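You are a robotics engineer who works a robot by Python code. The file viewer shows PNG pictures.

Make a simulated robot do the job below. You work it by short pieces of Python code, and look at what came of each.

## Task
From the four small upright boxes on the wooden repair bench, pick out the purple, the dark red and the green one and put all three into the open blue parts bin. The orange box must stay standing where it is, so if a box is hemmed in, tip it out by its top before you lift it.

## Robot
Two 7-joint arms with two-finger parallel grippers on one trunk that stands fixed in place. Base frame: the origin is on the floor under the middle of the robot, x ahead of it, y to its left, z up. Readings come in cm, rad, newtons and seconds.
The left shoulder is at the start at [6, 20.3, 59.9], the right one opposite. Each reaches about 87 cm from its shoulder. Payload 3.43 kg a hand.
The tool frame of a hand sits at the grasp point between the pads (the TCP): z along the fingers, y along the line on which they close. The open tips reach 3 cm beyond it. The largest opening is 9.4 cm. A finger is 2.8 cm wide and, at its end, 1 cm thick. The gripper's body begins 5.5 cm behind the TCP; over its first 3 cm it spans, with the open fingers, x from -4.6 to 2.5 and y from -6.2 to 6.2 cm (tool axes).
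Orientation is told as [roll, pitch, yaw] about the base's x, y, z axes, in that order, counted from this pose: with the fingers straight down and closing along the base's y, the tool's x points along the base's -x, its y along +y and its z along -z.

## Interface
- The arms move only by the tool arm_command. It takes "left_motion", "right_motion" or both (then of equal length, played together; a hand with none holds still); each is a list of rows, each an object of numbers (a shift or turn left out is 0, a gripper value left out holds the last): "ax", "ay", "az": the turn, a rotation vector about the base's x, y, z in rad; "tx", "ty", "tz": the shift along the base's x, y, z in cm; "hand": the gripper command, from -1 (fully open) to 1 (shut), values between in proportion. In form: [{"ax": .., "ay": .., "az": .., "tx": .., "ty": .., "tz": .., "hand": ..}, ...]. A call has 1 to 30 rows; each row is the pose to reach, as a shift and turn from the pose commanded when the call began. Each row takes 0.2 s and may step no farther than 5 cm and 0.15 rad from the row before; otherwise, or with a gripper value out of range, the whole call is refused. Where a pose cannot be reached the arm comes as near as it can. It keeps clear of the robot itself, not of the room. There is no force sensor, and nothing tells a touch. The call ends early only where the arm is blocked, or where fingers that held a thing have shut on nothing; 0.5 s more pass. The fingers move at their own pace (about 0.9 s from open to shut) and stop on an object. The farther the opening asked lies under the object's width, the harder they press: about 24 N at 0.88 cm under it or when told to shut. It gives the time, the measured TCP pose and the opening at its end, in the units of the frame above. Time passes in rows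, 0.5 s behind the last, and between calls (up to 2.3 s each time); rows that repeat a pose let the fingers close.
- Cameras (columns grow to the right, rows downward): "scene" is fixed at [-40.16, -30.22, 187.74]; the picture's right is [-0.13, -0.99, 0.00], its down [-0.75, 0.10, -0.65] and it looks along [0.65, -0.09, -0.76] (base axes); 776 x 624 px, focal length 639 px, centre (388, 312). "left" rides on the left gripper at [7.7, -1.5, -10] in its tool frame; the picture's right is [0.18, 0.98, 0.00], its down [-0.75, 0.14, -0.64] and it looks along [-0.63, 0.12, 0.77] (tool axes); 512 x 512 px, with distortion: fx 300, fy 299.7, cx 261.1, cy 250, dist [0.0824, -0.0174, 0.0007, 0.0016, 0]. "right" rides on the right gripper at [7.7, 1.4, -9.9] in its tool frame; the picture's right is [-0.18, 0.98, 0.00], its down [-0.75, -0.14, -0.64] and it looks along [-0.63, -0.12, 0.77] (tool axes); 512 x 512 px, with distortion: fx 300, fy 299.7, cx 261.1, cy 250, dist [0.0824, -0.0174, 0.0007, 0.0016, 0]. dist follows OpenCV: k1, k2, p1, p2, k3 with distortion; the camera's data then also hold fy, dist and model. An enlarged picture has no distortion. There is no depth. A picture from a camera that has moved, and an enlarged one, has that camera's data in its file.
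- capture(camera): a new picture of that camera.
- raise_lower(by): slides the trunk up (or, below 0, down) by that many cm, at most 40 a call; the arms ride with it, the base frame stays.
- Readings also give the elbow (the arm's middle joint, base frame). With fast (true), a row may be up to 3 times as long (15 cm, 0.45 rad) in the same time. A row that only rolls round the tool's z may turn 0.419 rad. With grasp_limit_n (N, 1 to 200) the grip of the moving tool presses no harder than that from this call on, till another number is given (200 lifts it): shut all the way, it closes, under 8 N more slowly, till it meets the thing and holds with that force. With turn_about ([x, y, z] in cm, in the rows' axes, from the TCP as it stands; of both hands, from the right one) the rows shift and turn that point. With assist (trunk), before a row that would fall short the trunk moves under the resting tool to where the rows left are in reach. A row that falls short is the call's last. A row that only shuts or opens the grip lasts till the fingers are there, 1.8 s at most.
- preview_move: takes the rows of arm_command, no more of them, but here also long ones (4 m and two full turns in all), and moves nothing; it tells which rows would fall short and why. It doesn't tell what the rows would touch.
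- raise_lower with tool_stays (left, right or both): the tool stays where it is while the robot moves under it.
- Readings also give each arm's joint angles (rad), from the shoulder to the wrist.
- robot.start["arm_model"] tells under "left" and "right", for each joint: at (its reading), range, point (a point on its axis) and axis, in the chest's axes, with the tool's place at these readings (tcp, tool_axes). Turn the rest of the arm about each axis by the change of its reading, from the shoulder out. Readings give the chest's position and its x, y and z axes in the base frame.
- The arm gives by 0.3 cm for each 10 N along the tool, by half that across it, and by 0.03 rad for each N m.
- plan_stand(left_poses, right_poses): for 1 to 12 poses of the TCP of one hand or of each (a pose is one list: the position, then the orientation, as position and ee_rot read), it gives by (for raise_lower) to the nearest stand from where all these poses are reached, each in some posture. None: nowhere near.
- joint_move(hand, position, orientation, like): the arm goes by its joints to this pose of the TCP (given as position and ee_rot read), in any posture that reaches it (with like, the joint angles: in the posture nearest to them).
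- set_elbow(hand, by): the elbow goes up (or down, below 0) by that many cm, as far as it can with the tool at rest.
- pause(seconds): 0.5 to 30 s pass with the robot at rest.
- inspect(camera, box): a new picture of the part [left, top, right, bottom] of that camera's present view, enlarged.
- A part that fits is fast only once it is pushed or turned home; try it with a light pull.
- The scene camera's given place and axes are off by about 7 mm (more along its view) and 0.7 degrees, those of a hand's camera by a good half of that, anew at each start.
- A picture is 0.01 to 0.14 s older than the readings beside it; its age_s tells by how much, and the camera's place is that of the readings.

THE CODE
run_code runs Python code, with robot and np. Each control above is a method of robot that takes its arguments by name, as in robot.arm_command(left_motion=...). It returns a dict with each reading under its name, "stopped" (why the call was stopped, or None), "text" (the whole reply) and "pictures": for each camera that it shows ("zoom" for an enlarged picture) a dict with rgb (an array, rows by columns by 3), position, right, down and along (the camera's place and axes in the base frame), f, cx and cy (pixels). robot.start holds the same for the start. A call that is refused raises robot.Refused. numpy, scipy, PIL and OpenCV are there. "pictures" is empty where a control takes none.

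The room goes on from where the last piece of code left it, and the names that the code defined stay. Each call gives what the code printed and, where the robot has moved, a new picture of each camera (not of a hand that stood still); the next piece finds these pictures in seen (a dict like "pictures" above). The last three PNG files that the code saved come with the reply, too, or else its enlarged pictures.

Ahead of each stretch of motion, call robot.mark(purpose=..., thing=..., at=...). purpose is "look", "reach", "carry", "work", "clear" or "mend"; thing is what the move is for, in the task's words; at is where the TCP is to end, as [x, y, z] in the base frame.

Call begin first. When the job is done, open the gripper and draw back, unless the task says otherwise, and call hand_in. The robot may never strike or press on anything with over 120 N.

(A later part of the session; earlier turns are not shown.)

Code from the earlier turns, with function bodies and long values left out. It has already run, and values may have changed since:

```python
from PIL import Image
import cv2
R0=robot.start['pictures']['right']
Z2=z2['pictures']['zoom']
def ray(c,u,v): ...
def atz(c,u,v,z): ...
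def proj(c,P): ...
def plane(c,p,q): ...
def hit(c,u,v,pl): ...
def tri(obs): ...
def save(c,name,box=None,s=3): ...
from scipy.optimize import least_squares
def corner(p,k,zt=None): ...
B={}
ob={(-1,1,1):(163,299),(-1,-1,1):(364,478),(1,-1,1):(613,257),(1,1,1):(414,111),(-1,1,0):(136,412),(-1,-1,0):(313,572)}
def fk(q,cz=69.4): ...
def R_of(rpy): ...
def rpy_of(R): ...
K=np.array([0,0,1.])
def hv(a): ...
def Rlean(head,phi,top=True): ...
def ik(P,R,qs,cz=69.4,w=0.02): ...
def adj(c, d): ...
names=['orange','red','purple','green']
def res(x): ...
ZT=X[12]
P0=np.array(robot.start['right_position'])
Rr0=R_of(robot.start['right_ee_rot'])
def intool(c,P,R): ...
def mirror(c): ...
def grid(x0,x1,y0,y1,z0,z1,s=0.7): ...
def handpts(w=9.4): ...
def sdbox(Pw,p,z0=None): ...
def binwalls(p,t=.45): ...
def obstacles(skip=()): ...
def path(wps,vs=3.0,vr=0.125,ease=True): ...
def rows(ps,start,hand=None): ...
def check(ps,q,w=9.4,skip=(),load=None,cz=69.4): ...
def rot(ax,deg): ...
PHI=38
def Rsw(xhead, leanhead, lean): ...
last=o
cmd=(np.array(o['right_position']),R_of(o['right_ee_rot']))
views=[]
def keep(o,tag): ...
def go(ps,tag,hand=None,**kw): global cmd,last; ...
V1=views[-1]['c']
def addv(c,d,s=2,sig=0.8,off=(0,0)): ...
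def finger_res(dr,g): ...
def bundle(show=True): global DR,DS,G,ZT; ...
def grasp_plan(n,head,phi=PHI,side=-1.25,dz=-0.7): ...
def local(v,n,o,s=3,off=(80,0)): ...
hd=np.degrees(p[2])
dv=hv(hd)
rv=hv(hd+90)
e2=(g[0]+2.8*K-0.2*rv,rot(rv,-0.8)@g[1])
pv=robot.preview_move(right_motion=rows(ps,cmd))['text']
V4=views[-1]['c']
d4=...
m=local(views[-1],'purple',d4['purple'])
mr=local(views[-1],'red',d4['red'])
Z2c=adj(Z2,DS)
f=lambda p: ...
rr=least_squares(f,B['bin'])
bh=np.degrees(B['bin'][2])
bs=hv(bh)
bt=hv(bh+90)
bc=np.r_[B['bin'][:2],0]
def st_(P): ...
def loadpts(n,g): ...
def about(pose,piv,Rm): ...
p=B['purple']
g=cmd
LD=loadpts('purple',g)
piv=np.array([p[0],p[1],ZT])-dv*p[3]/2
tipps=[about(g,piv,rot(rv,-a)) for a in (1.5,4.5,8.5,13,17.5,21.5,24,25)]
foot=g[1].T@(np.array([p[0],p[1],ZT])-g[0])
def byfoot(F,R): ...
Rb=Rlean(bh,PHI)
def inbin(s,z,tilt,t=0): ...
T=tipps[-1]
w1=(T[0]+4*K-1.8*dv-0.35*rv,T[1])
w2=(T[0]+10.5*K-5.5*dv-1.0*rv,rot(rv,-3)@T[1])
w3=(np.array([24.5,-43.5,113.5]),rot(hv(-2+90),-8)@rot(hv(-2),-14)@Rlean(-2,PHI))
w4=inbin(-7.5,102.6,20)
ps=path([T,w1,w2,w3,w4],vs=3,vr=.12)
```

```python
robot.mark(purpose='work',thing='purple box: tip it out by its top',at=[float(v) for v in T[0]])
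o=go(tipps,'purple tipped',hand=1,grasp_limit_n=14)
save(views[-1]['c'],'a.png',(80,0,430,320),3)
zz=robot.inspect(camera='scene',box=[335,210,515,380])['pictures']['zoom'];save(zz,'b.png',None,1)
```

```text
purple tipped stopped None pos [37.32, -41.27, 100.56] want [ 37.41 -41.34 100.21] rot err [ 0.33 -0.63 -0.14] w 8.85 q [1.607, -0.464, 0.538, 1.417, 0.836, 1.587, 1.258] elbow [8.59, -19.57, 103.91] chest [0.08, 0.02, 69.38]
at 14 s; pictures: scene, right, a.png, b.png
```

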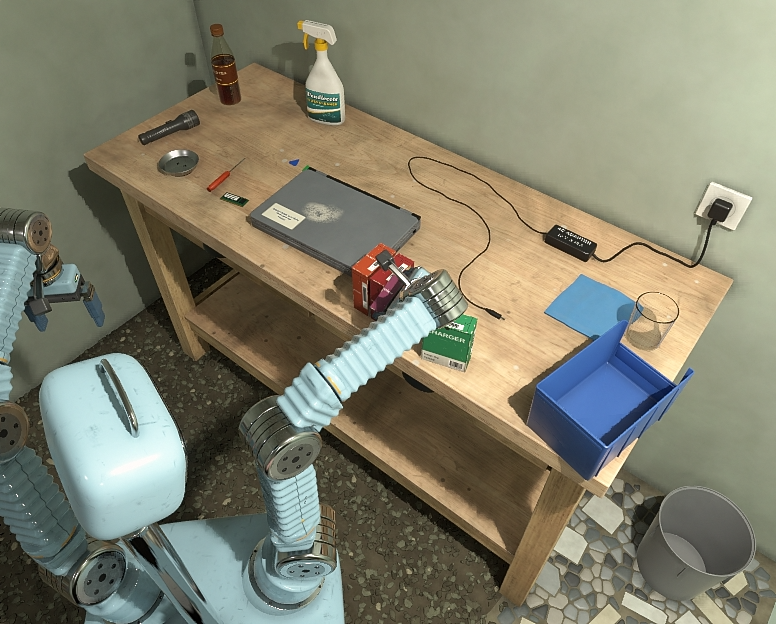

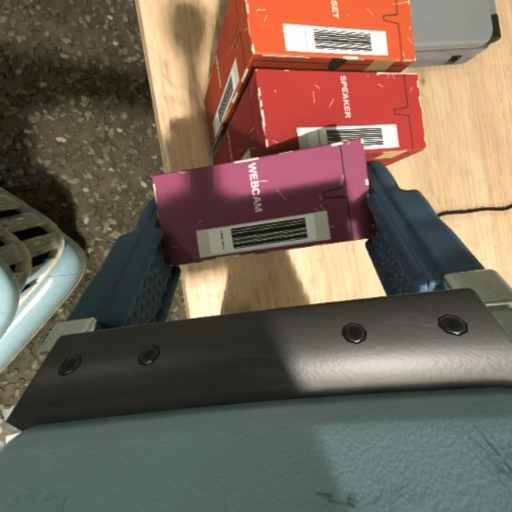

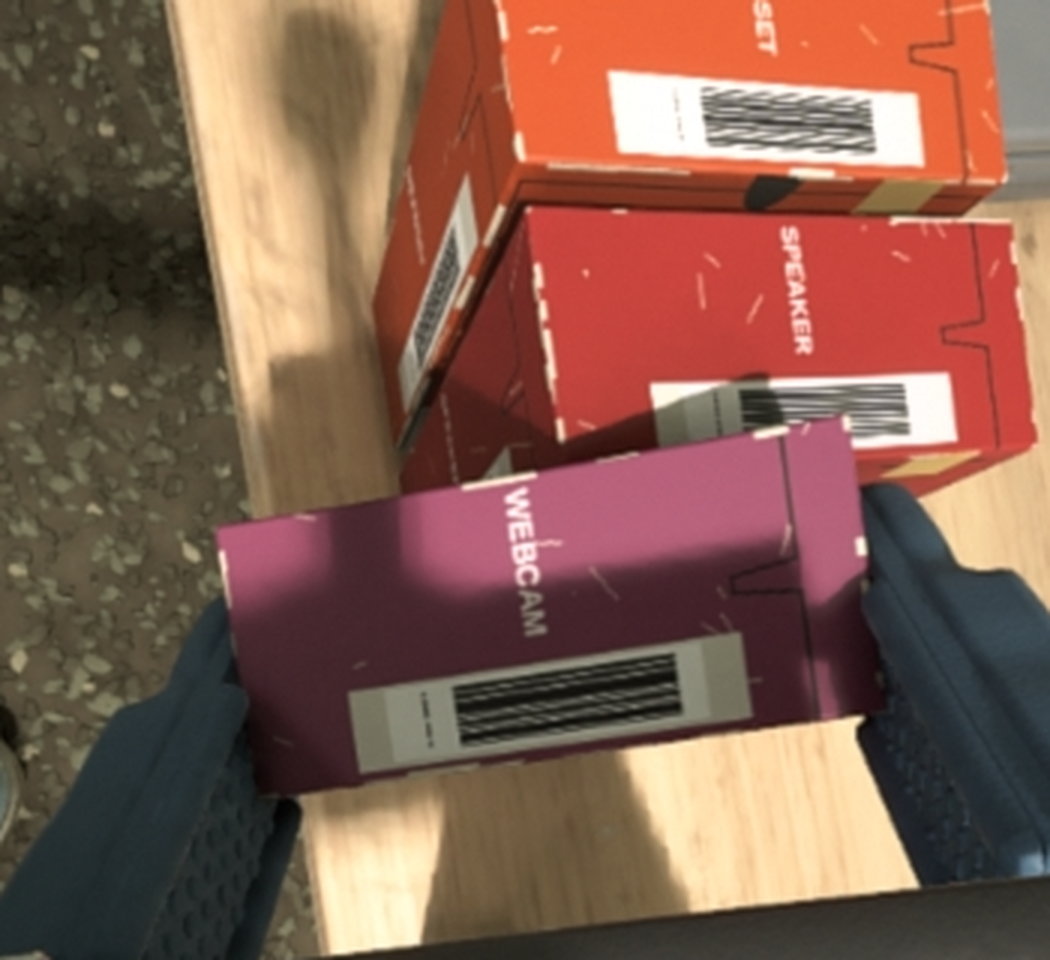

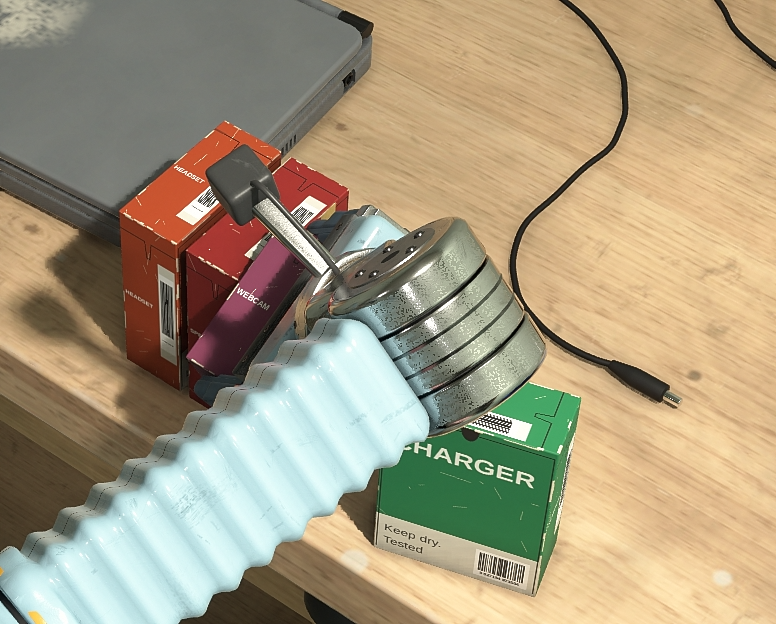

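```python
V5=views[-1]['c']
addv(V5,{'orange':{(-1,-1,1):(520,160),(1,-1,1):(1005,180),(-1,1,0):(372,304),(-1,-1,0):(398,446)},'red':{(-1,1,1):(526,208),(1,1,1):(1013,224),(1,-1,1):(1037,440),(-1,-1,1):(563,443)}},s=3,sig=.7,off=(80,0))
robot.mark(purpose='carry',thing='purple box into the blue parts bin',at=[float(v) for v in inbin(2.0,88.6,0)[0]])
w4=inbin(-7.0,102.6,17)
ps=path([cmd,w1,w2,w3,w4],vs=3,vr=.12)
pv=robot.preview_move(right_motion=rows(ps,cmd))['text'];print(pv)
if 'every row' in pv:
    o=go(ps,'purple over bin',hand=1)
    save(views[-1]['c'],'a.png',(0,0,512,340),2)
    zz=robot.inspect(camera='scene',box=[490,280,710,500])['pictures']['zoom'];save(zz,'b.png',None,1)
```

```text
every row is in reach
purple over bin stopped None pos [9.64, -65.79, 113.26] want [  9.48 -65.65 113.01] rot err [0.14 0.2  0.2 ] w 8.86 q [1.827, -0.175, -0.127, 0.738, 0.799, 1.51, 2.513] elbow [6.29, -29.9, 102.48] chest [-0.01, -0.14, 69.15]
at 19 s; pictures: scene, right, a.png, b.png
```

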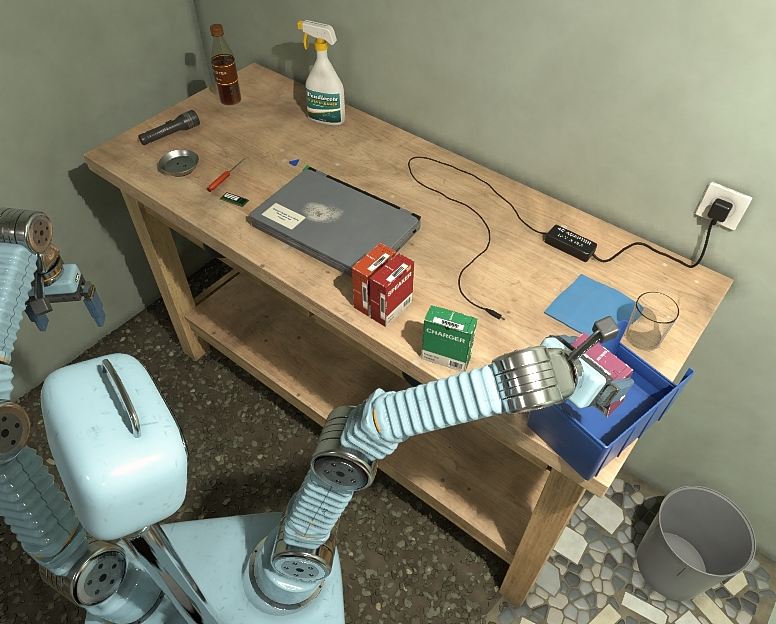

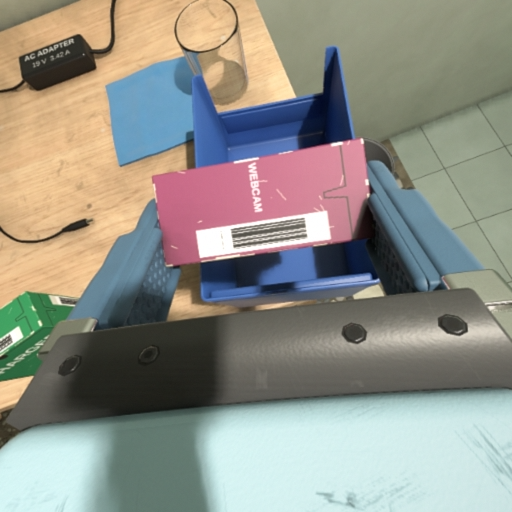

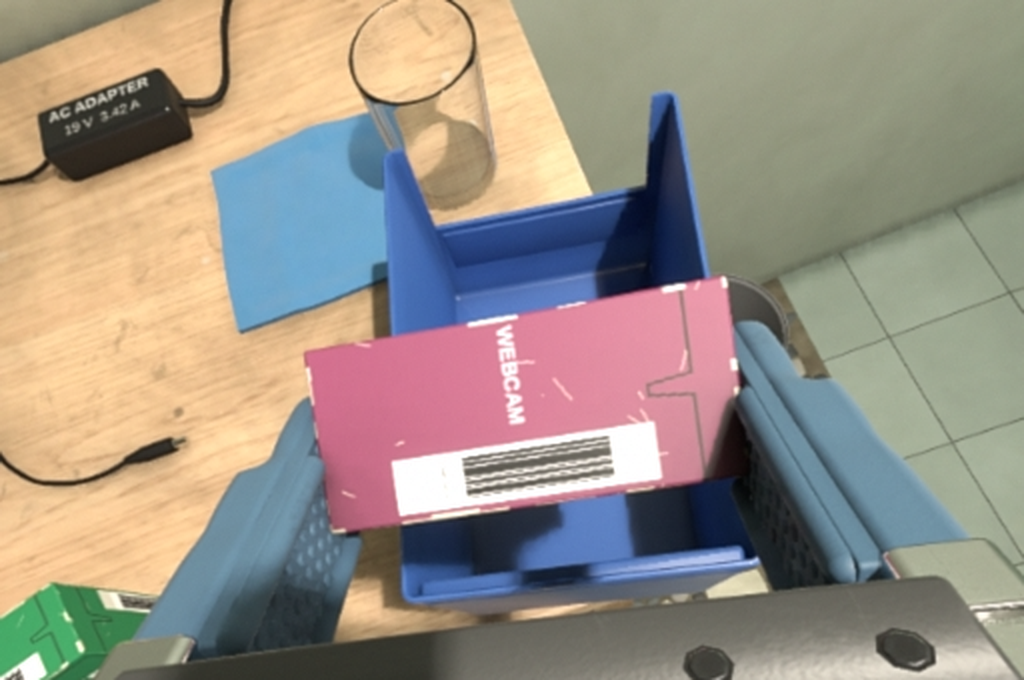

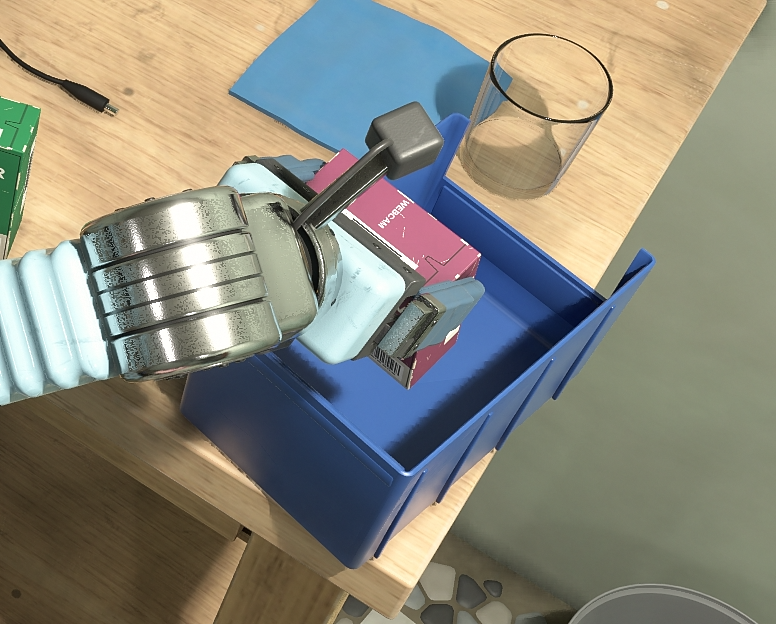

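```python
V6=views[-1]['c'];c6=adj(V6,DR)
print('dark spot',tri([(c6,179/2,413/2),(adj(V1,DR),301,225.5)]),tri([(c6,179/2,413/2),(Z2c,86,91)]))
print('green corner',proj(c6,corner(B['green'],(-1,-1,1)))*2,'seen (54,584)')
for n,a,b in [('floorFL',(456,297),(367,235)),('rimNL',(406,599),(166,300)),('rimNR',(756,564),(363,474)),('topFL',(392,152),(414,115)),('topFR',(668,93),(606,253)),('cloth',(241,332),(187,93))]:
    P,e=tri([(c6,a[0]/2,a[1]/2),(Z2c,*b)]);print(n,st_(P),e)
for n,a,z_ in [('rim outer NL',(401,603),100.1),('rim outer NR',(761,565),100.1),('outer FL',(384,152),100.1),('outer FR',(677,92),100.1),('lipL',(424,584),99.2),('lipR',(742,547),99.2),('inner L',(409,560),100.1),('inner R',(741,530),100.1),('floor FR',(645,263),88.6),('floor L',(475,560),88.6),('floor R',(692,530),88.6)]:
    print(n,st_(atz(c6,a[0]/2,a[1]/2,z_)))
robot.inspect(camera='right',box=[185,190,395,400])
robot.inspect(camera='right',box=[180,20,370,210])
```

```text
dark spot (array([ 41.48, -65.03,  88.4 ]), [0.08, 0.08]) (array([ 41.58, -65.02,  88.23]), [0.03, 0.03])
green corner [[ 51.21 583.86]] seen (54,584)
floorFL [11.57  6.79 87.27] [0.03, 0.03]
rimNL [-11.78   7.19 100.6 ] [0.01, 0.01]
rimNR [-11.95  -7.1  100.55] [0.1, 0.1]
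topFL [  9.01   6.12 102.61] [0.08, 0.08]
topFR [ 10.49  -7.04 101.12] [0.07, 0.07]
cloth [10.84 22.79 88.35] [0.06, 0.06]
rim outer NL [-11.86   7.59 100.1 ]
rim outer NR [-12.02  -7.3  100.1 ]
outer FL [ 11.71   7.27 100.1 ]
outer FR [ 11.4   -7.71 100.1 ]
lipL [-11.03   6.81  99.2 ]
lipR [-11.08  -6.94  99.2 ]
inner L [-10.04   7.15 100.1 ]
inner R [-10.53  -6.84 100.1 ]
floor FR [10.52 -6.65 88.6 ]
floor L [-8.29  6.7  88.6 ]
floor R [-8.11 -6.68 88.6 ]
at 19 s; pictures: 050_zoom.png, 051_zoom.png
```

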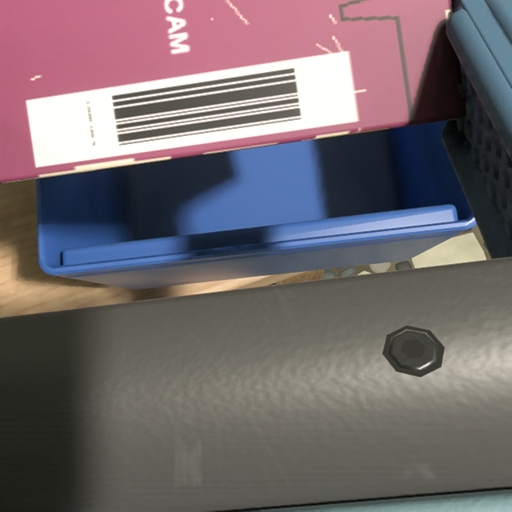

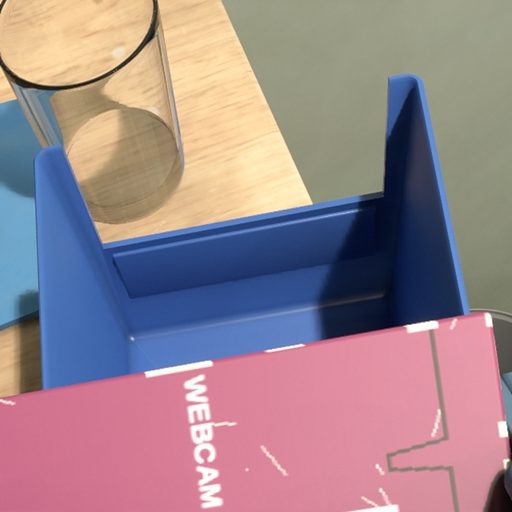

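```python
bc=bc-0.22*bs-0.04*bt;bh=bh-0.8;bs=hv(bh);bt=hv(bh+90)
B['bin']=np.r_[bc[:2],np.radians(bh),23.5,14.9,12.2]
def binwalls(p,t=.5):
    u=np.array([np.cos(p[2]),np.sin(p[2])]);v=np.array([-u[1],u[0]]);c=p[:2]
    return {'wN':np.r_[c-u*(p[3]-1.0)/2,p[2],1.0,p[4],p[5]],'wL':np.r_[c+v*(p[4]-t)/2,p[2],p[3],t,p[5]],'wR':np.r_[c-v*(p[4]-t)/2,p[2],p[3],t,p[5]]}
Rb=Rlean(bh,PHI);ZF=ZT+0.3
ps=path([cmd,inbin(-4.3,98.5,14),inbin(0.2,93,7),inbin(2.3,90.0,1.5),inbin(2.5,ZF+0.25,0)],vs=1.9,vr=.08)+[inbin(2.5,ZF,0)]
check(ps,last['right_joint angles'],w=8.8,skip=('purple',),load=LD,cz=69.3)
pv=robot.preview_move(right_motion=rows(ps,cmd))['text'];print(pv)
if 'every row' in pv:
    o=go(ps,'purple down',hand=1)
    save(views[-1]['c'],'a.png',(0,0,512,340),2)
    zz=robot.inspect(camera='scene',box=[490,280,710,500])['pictures']['zoom'];save(zz,'b.png',None,1)
```

```text
0 [  9.71 -65.98 112.42] err 0.00 reach 63.6 [0.81 0.77 1.46 2.5 ] | fing wR 9.28 | body wN 12.99 | load wN 2.61
1 [ 10.18 -66.68 111.26] err 0.00 reach 63.1 [0.85 0.73 1.43 2.5 ] | fing wL 8.12 | body wN 11.68 | load wR 2.51
2 [ 10.8  -67.62 109.87] err 0.00 reach 62.7 [0.89 0.69 1.39 2.51] | fing wL 6.72 | body wN 10.08 | load wR 2.54
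3 [ 11.46 -68.64 108.55] err 0.00 reach 62.5 [0.91 0.64 1.36 2.52] | fing wL 5.41 | body wN 8.54 | load wL 2.54
4 [ 12.15 -69.76 107.33] err 0.00 reach 62.6 [0.9  0.59 1.34 2.54] | fing wL 4.21 | body wN 7.15 | load wL 2.53
5 [ 12.87 -70.92 106.18] err 0.00 reach 62.8 [0.88 0.53 1.33 2.57] | fing wL 3.13 | body wN 5.99 | load wL 2.53
6 [ 13.58 -72.11 105.04] err 0.00 reach 63.2 [0.84 0.46 1.33 2.61] | fing wL 2.17 | body wN 5.07 | load wL 2.54
7 [ 14.29 -73.27 103.88] err 0.00 reach 63.7 [0.79 0.38 1.35 2.66] | fing wL 1.53 | body wL 4.22 | load wL 2.54
8 [ 15.04 -74.49 102.79] err 0.00 reach 64.5 [0.7  0.27 1.38 2.71] | fing wL 1.47 | body wL 3.43 | load wL 2.54
9 [ 15.73 -75.61 101.59] err 0.00 reach 65.1 [0.61 0.17 1.43 2.76] | fing wL 0.99 | body wL 2.54 | load bench 2.14
10 [ 16.02 -76.1  100.54] err 0.00 reach 65.2 [0.6  0.14 1.44 2.77] | fing wL 0.99 | body wL 1.72 | load bench 1.11
11 [ 16.12 -76.26  99.97] err 0.00 reach 65.1 [0.61 0.13 1.44 2.77] | fing wL 0.99 | body wL 1.29 | load bench 0.55
12 [ 16.12 -76.26  99.72] err 0.00 reach 65.0 [0.64 0.14 1.42 2.77] | fing wL 0.99 | body wL 1.09 | load bench 0.30
every row is in reach
purple down stopped None pos [16.15, -76.18, 100.24] want [ 16.12 -76.26  99.72] rot err [-0.62  0.04 -0.18] w 8.85 q [1.695, 0.119, 0.349, 0.632, 0.122, 1.424, 2.773] elbow [5.87, -38.9, 98.77] chest [-0.01, -0.11, 69.2]
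at 22 s; pictures: scene, right, a.png, b.png
```

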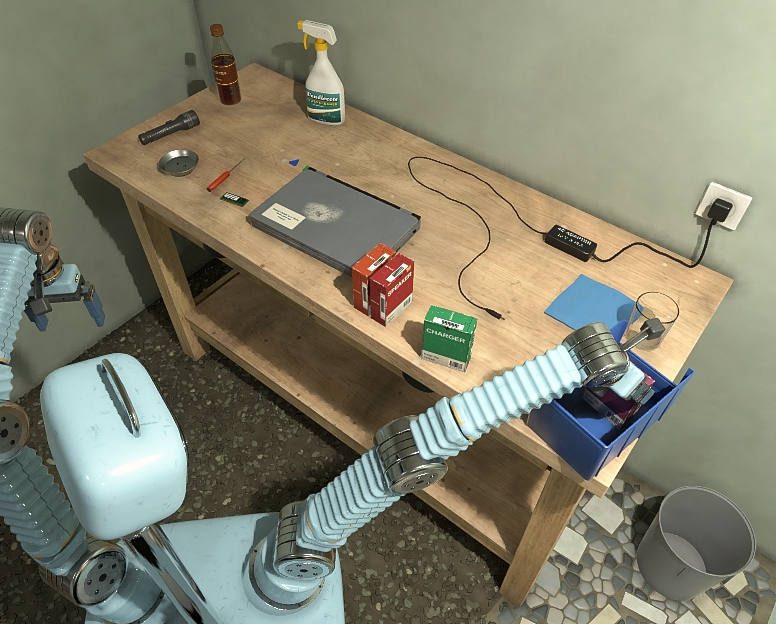

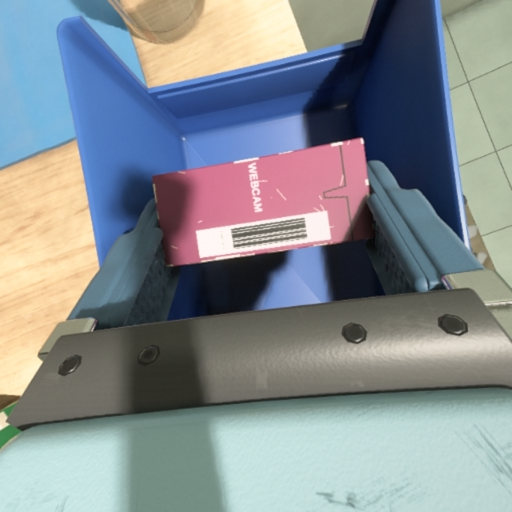

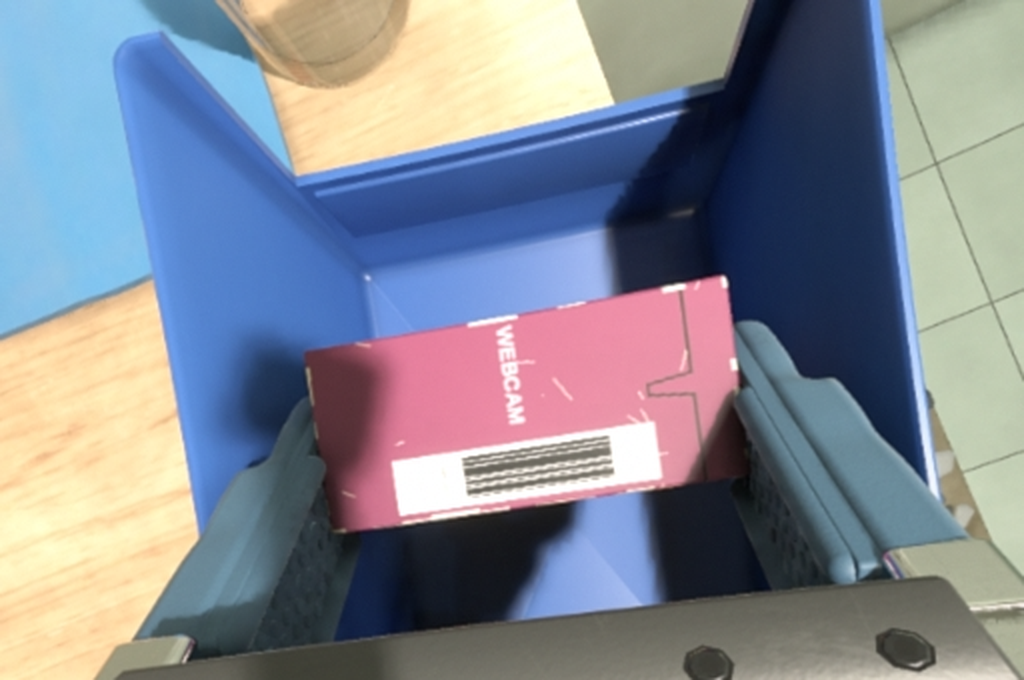

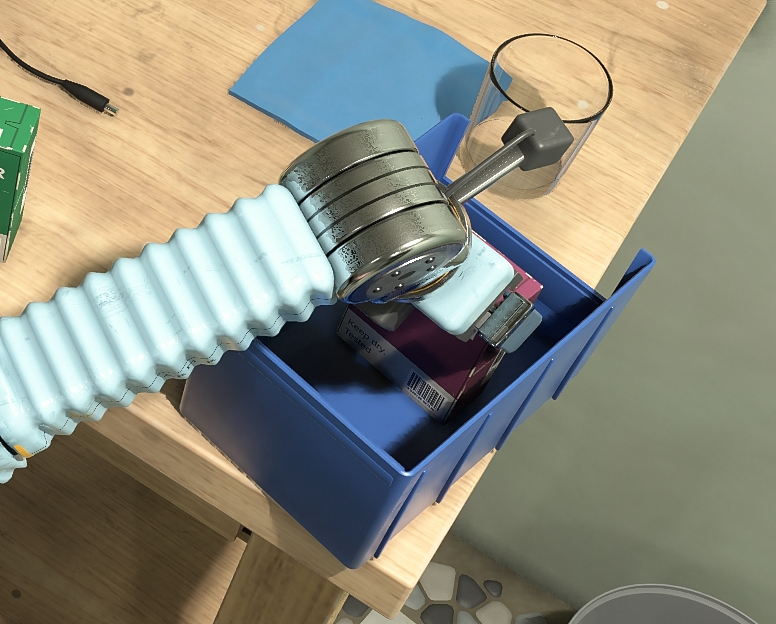

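```python
PUR_OLD=B['purple'].copy()
PL={'purple':np.r_[(bc+2.5*bs)[:2],np.radians(bh-90),8.83,3.9,12.3]}
def obstacles(skip=()):
    o={n:PL.get(n,B[n]) for n in names if n not in skip};o.update(binwalls(B['bin']))
    c=np.array([1.5,-71.6])+hv(44.6)[:2]*75+hv(-45.4)[:2]*31
    return o,np.r_[c,np.radians(44.6),150,62,12]
b1=(cmd[0]+1.8*K-1.9*bs,rot(bt,-1.5)@cmd[1]);b2=(cmd[0]+4.2*K-4.6*bs,rot(bt,-5)@cmd[1])
back=path([cmd,b1,b2],vs=1.5,vr=.06)
check(back,last['right_joint angles'],cz=69.3)
p=B['red'];hd=np.degrees(p[2]);dv=hv(hd);rv=hv(hd+90)
g=grasp_plan('red',hd+90,dz=-0.55,side=-1.15)
pre=(g[0]+5.5*K-1.0*rv-0.4*dv,rot(rv,-9)@g[1])
e1=(g[0]+3.5*K-0.4*rv-0.1*dv,rot(rv,-2.0)@g[1])
m1=(np.array([15.5,-61.5,107.0]),Rsw(-36,-52,42))
m2=(np.array([27.,-49.5,107.5]),Rsw(5,-18,41))
m3=(np.array([38.5,-44,106.6]),Rsw(36,17,40))
ps=path([b2,m1,m2,m3,pre],vs=3.5,vr=.135)
check(ps,last['right_joint angles'],cz=69.3)
fin=path([pre,e1],vs=1,vr=.06)
print(len(back),len(ps),len(fin))
print(robot.preview_move(right_motion=rows(back[1::2]+ps+fin,cmd))['text'])
```

```text
0 [ 15.9  -75.89 100.14] err 0.00 reach 64.9 [0.65 0.14 1.42 2.77] | fing purple 0.22 | body wL 1.40 
1 [ 15.45 -75.16 100.95] err 0.00 reach 64.7 [0.67 0.18 1.42 2.75] | fing purple 0.22 | body wL 2.07 
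2 [ 14.88 -74.23 101.96] err 0.00 reach 64.5 [0.7  0.24 1.42 2.72] | fing purple 0.22 | body wL 2.91 
3 [ 14.3  -73.29 102.95] err 0.00 reach 64.1 [0.75 0.31 1.4  2.69] | fing purple 0.66 | body wL 3.71 
4 [ 13.91 -72.65 103.6 ] err 0.00 reach 63.9 [0.77 0.36 1.39 2.66] | fing wL 1.19 | body wL 4.22 
5 [ 13.72 -72.34 103.92] err 0.00 reach 63.8 [0.79 0.38 1.39 2.65] | fing wL 1.25 | body wN 4.44 
0 [ 13.74 -71.09 104.35] err 0.00 reach 63.4 [0.83 0.4  1.4  2.61] | fing wL 0.89 | body wN 4.74 
1 [ 13.95 -68.6  105.21] err 0.00 reach 62.7 [0.89 0.44 1.42 2.52] | fing wL 1.35 | body wL 5.83 
2 [ 14.47 -65.5  106.21] err 0.00 reach 62.0 [0.95 0.46 1.44 2.42] | fing wL 2.46 | body wN 7.87 
3 [ 15.24 -62.37 106.91] err 0.00 reach 61.2 [1.02 0.47 1.47 2.32] | fing wL 4.20 | body wN 9.65 
4 [ 16.38 -59.46 107.13] err 0.00 reach 60.4 [1.08 0.48 1.49 2.22] | fing wN 4.69 | body wN 10.64 
5 [ 18.19 -56.87 107.27] err 0.00 reach 59.8 [1.12 0.49 1.51 2.14] | fing wL 4.91 | body wN 11.08 
6 [ 20.41 -54.57 107.38] err 0.00 reach 59.5 [1.14 0.5  1.54 2.09] | fing green 5.70 | body wN 11.15 
7 [ 22.83 -52.52 107.45] err 0.00 reach 59.4 [1.15 0.51 1.56 2.04] | fing green 5.43 | body wL 11.14 
8 [ 25.26 -50.7  107.49] err 0.00 reach 59.5 [1.14 0.52 1.59 2.01] | fing green 4.99 | body wL 11.74 
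9 [ 27.6  -49.11 107.5 ] err 0.00 reach 59.8 [1.12 0.53 1.61 1.98] | fing green 4.44 | body green 11.93 
10 [ 30.08 -47.67 107.42] err 0.00 reach 60.2 [1.09 0.53 1.63 1.95] | fing green 3.76 | body green 10.53 
11 [ 32.74 -46.37 107.24] err 0.00 reach 60.8 [1.05 0.52 1.65 1.94] | fing green 4.10 | body green 9.40 
12 [ 35.47 -45.19 106.98] err 0.00 reach 61.6 [0.98 0.47 1.67 1.94] | fing green 5.54 | body green 8.38 
13 [ 38.13 -44.14 106.65] err 0.00 reach 62.7 [0.89 0.36 1.7  1.98] | fing red 4.40 | body green 7.49 
14 [ 40.65 -43.23 105.99] err 0.00 reach 63.8 [0.78 0.15 1.75 2.05] | fing red 2.60 | body green 6.72 
15 [ 42.3  -42.7  105.26] err 0.00 reach 64.5 [0.7  0.02 1.8  2.08] | fing red 1.44 | body green 6.28 
16 [ 43.13 -42.46 104.88] err 0.00 reach 64.8 [ 0.66 -0.03  1.83  2.09] | fing red 1.03 | body green 6.11 
6 17 4
every row is in reach
at 22 s; pictures: scene
```

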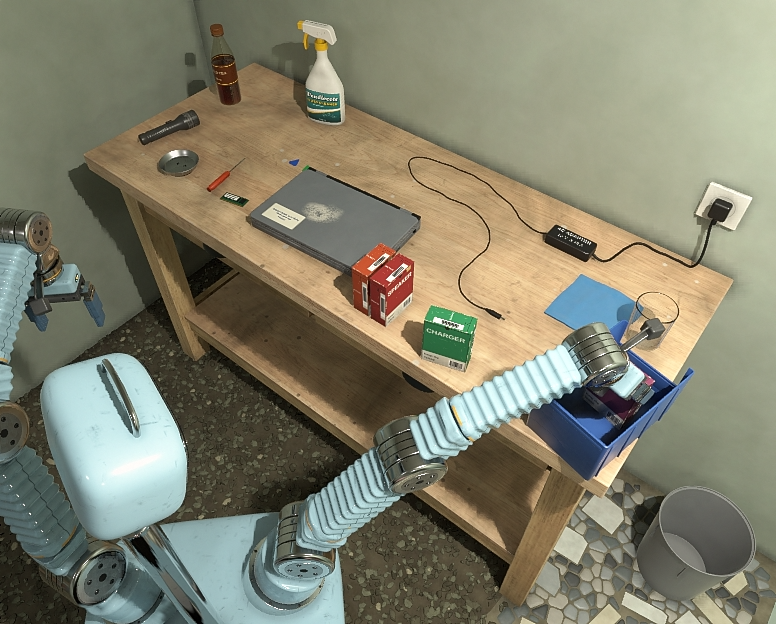

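```python
b2=(cmd[0]+5.6*K-6.2*bs,rot(bt,-6.5)@cmd[1])
back=path([cmd,b1,b2],vs=1.7,vr=.06)
robot.mark(purpose='clear',thing='purple box',at=[float(v) for v in b2[0]])
o=go([cmd],'purple open',hand=-1)
if o['right_width']>9.3:
    o=go(back,'purple back',hand=-1)
save(views[-1]['c'],'a.png',(0,0,512,340),2)
```

```text
purple open stopped None pos [16.18, -76.24, 100.0] want [ 16.12 -76.26  99.72] rot err [-0.18 -0.01 -0.14] w 9.38 q [1.693, 0.126, 0.351, 0.625, 0.12, 1.433, 2.775] elbow [6.27, -38.98, 98.09] chest [-0.0, -0.14, 69.18]
purple back stopped None pos [12.88, -70.94, 105.49] want [ 12.88 -70.97 105.32] rot err [ 0.09 -0.18 -0.09] w 9.38 q [1.855, -0.089, 0.188, 0.799, 0.475, 1.415, 2.616] elbow [6.58, -32.79, 101.47] chest [-0.01, -0.14, 69.18]
at 24 s; pictures: scene, right, a.png
```

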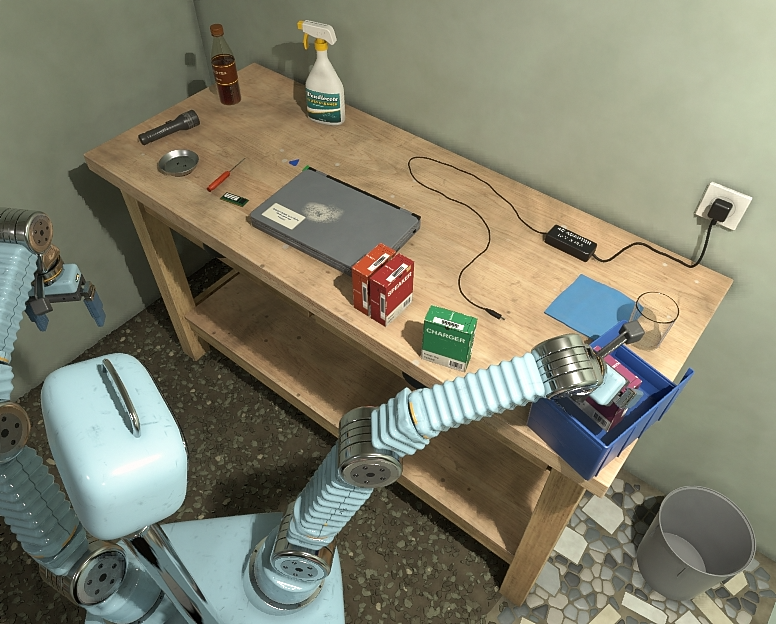

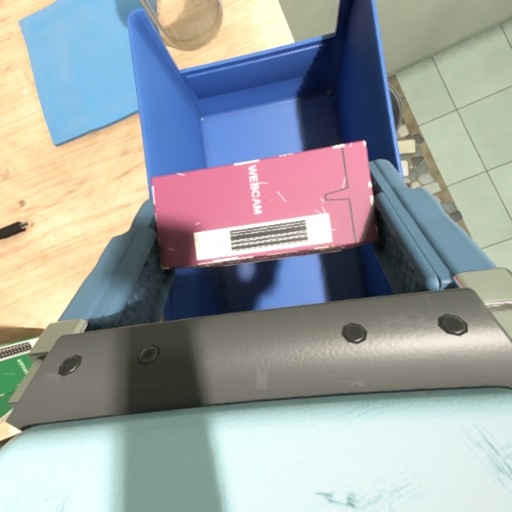

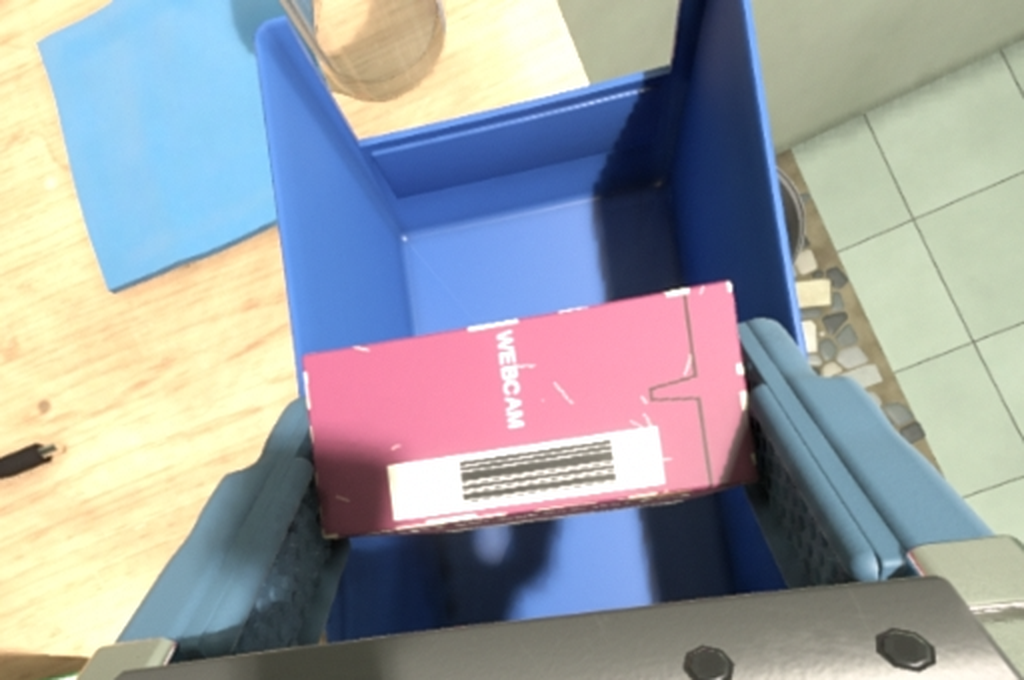

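```python
print(last['text'])
i1=robot.inspect(camera='right',box=[110,160,240,290])['pictures']['zoom']
i2=robot.inspect(camera='right',box=[310,130,440,260])['pictures']['zoom']
Image.fromarray(np.hstack([i1['rgb'],i2['rgb']])).resize((1536,768),Image.LANCZOS).save('a.png')
zz=robot.inspect(camera='scene',box=[555,325,665,435])['pictures']['zoom'];save(zz,'b.png',None,1)
ims=[v['c']['rgb'][120:320,100:440] for v in views if v['tag'] in('purple grasp','purple down','purple open','purple back')]
Image.fromarray(np.vstack([np.hstack(ims[:2]),np.hstack(ims[2:])])).resize((1700,1000),Image.LANCZOS).save('c.png')
```

```text
time_s: 24.2
left_position: [42.51, 20.23, 98.1]
left_ee_rot: [0.001, 0.001, 0.0]
left_width: 9.41
left_joint angles: [-0.611, 0.232, -0.248, 1.018, -0.298, 2.011, 0.255]
left_elbow: [15.58, 26.07, 102.01]
right_position: [12.88, -70.94, 105.49]
right_ee_rot: [-0.005, 0.777, 2.116]
right_width: 9.38
right_joint angles: [1.855, -0.089, 0.188, 0.799, 0.475, 1.415, 2.616]
right_elbow: [6.58, -32.79, 101.47]
right joints allow a turn about the tool's z of: [0.349, -5.585]
trunk travel left (down, up): [-24.9, 0.1]
chest position: [-0.01, -0.14, 69.18]
chest axes: [[1.0, 0.0, -0.0012], [0.0, 1.0, 0.0009], [0.0012, -0.0009, 1.0]]
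at 24 s; pictures: a.png, b.png, c.png
```

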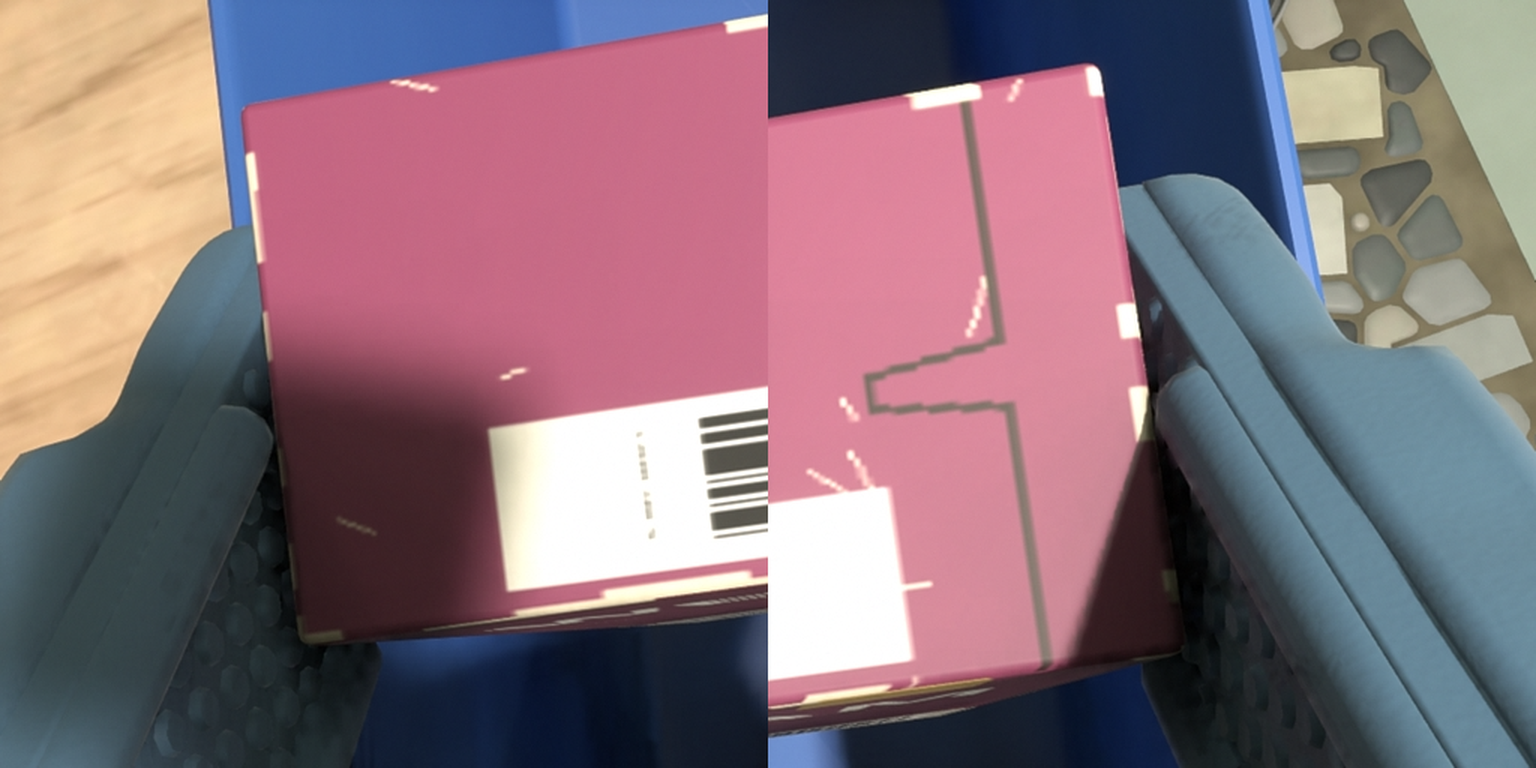

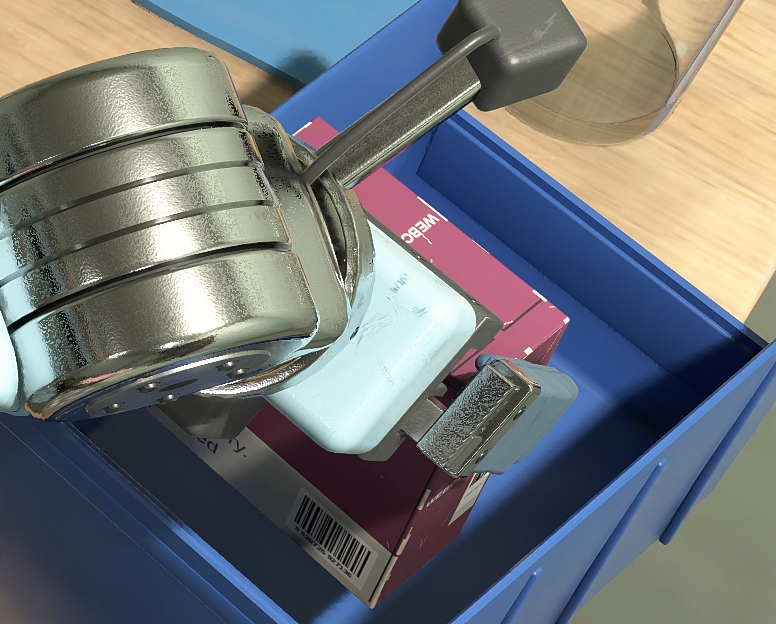

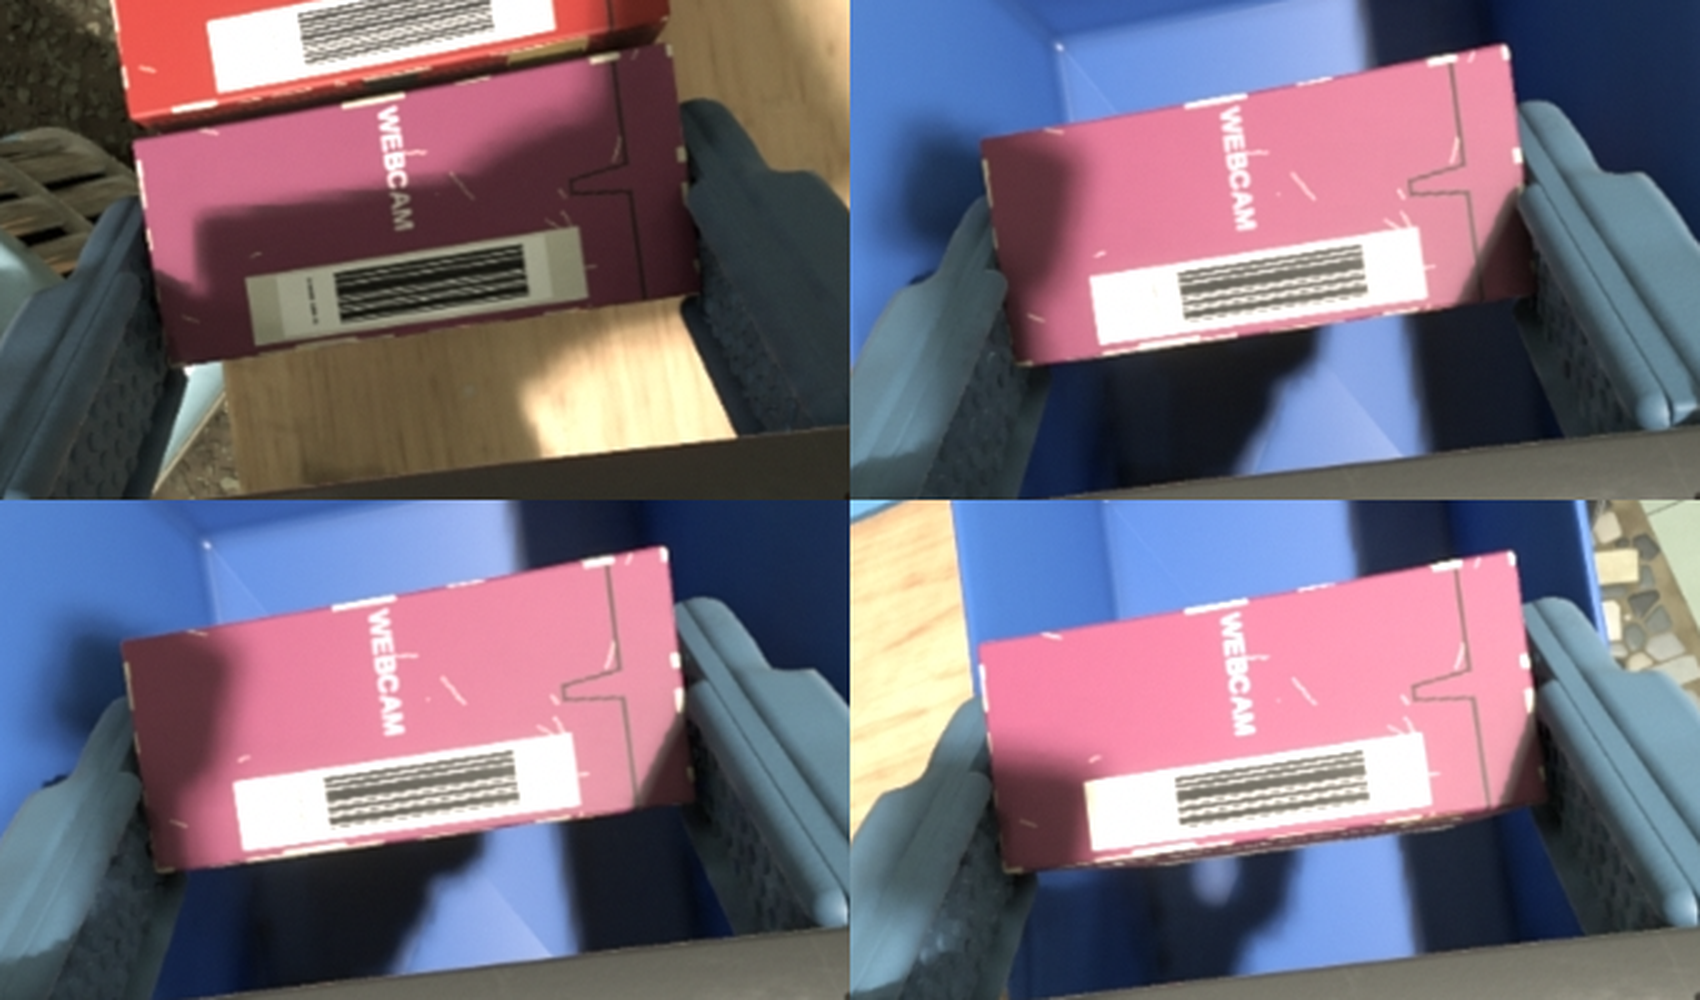

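```python
def topview(v,h=0.46,phi=PHI,S=60):
    c=intool(adj(v['c'],DR),v['P'],v['R']);ph=np.radians(phi)
    er=np.array([np.cos(ph),0,np.sin(ph)]);eu=np.array([np.sin(ph),0,-np.cos(ph)])
    ys=np.arange(-6,6,1/S);rs=np.arange(3.8,-1.7,-1/S)
    Y,Rr=np.meshgrid(ys,rs);P=Y[...,None]*np.array([0,1,0])+Rr[...,None]*er+h*eu
    uv=proj(c,P.reshape(-1,3)).reshape(*Y.shape,2).astype(np.float32)-0.5
    return cv2.remap(v['c']['rgb'],uv[...,0],uv[...,1],cv2.INTER_CUBIC)
vs={v['tag']:v for v in views}
for t in ('purple grasp','purple shut','purple down','purple open','purple back'):
    c=intool(vs[t]['c'],vs[t]['P'],vs[t]['R']);print(t,c['position'],c['along']*100)
tv={t:topview(vs[t]) for t in ('purple grasp','purple down','purple open','purple back')}
def gr(im):
    g=np.log(cv2.cvtColor(im,cv2.COLOR_RGB2GRAY).astype(np.float32)+5);return g-cv2.GaussianBlur(g,(0,0),8)
ref=gr(tv['purple grasp'])[60:272,110:625]
for t in tv:
    W=np.array([[1,0,110],[0,1,60]],np.float32)
    cc,W=cv2.findTransformECC(ref,gr(tv[t]),W,cv2.MOTION_AFFINE,(3,300,1e-7),None,9);print(t,round(cc,2),np.round(W,4).tolist())
Image.fromarray(np.vstack(list(tv.values()))).save('a.png')
```

```text
purple grasp [  7.59   1.5  -10.18] [-63.15 -11.74  76.65]
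purple shut [ 7.61  1.43 -9.97] [-63.15 -11.74  76.65]
purple down [ 7.58  1.3  -9.98] [-63.19 -11.84  76.6 ]
purple open [ 7.6   1.68 -9.87] [-63.22 -11.83  76.57]
purple back [ 7.64  1.47 -9.99] [-63.13 -11.68  76.68]
purple grasp 1.0 [[0.9990000128746033, -0.0010999999940395355, 110.4374008178711], [9.999999747378752e-05, 0.9970999956130981, 60.424400329589844]]
Traceback (most recent call last):
  File "code28", line 17, in <module>
    cc,W=cv2.findTransformECC(ref,gr(tv[t]),W,cv2.MOTION_AFFINE,(3,300,1e-7),None,9);print(t,round(cc,2),np.round(W,4).tolist())
         ~~~~~~~~~~~~~~~~~~~~^^^^^^^^^^^^^^^^^^^^^^^^^^^^^^^^^^^^^^^^^^^^^^^^^^^^^^^
cv2.error: OpenCV(4.12.0) /io/opencv/modules/video/src/ecc.cpp:589: error: (-7:Iterations do not converge) The algorithm stopped before its convergence. The correlation is going to be minimized. Images may be uncorrelated or non-overlapped in function 'findTransformECC'
at 24 s; pictures: none, as the robot has not moved
```

```python
CT=adj(intool(R0,P0,Rr0),DR);print(CT['position'])
def topview(v,h=0.46,phi=PHI,S=90):
    ph=np.radians(phi)
    er=np.array([np.cos(ph),0,np.sin(ph)]);eu=np.array([np.sin(ph),0,-np.cos(ph)])
    ys=np.arange(-6,6,1/S);rs=np.arange(3.6,-1.5,-1/S)
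    Y,Rr=np.meshgrid(ys,rs);P=Y[...,None]*np.array([0,1,0])+Rr[...,None]*er+h*eu
    uv=proj(CT,P.reshape(-1,3)).reshape(*Y.shape,2).astype(np.float32)-0.5
    im=cv2.remap(v['c']['rgb'],uv[...,0],uv[...,1],cv2.INTER_CUBIC)
    im=(255*(im/255.)**0.7).astype(np.uint8)
    for y in(-4.4,4.4):
        im[::6,int((y+6)*S)]=(255,255,0)
    return im
tv=[topview(vs[t]) for t in ('purple grasp','purple down','purple open','purple back')]
Image.fromarray(np.vstack(tv[:2])).save('a.png');Image.fromarray(np.vstack(tv[2:])).save('b.png')
```

```text
[  7.71   1.32 -10.04]
at 24 s; pictures: a.png, b.png
```

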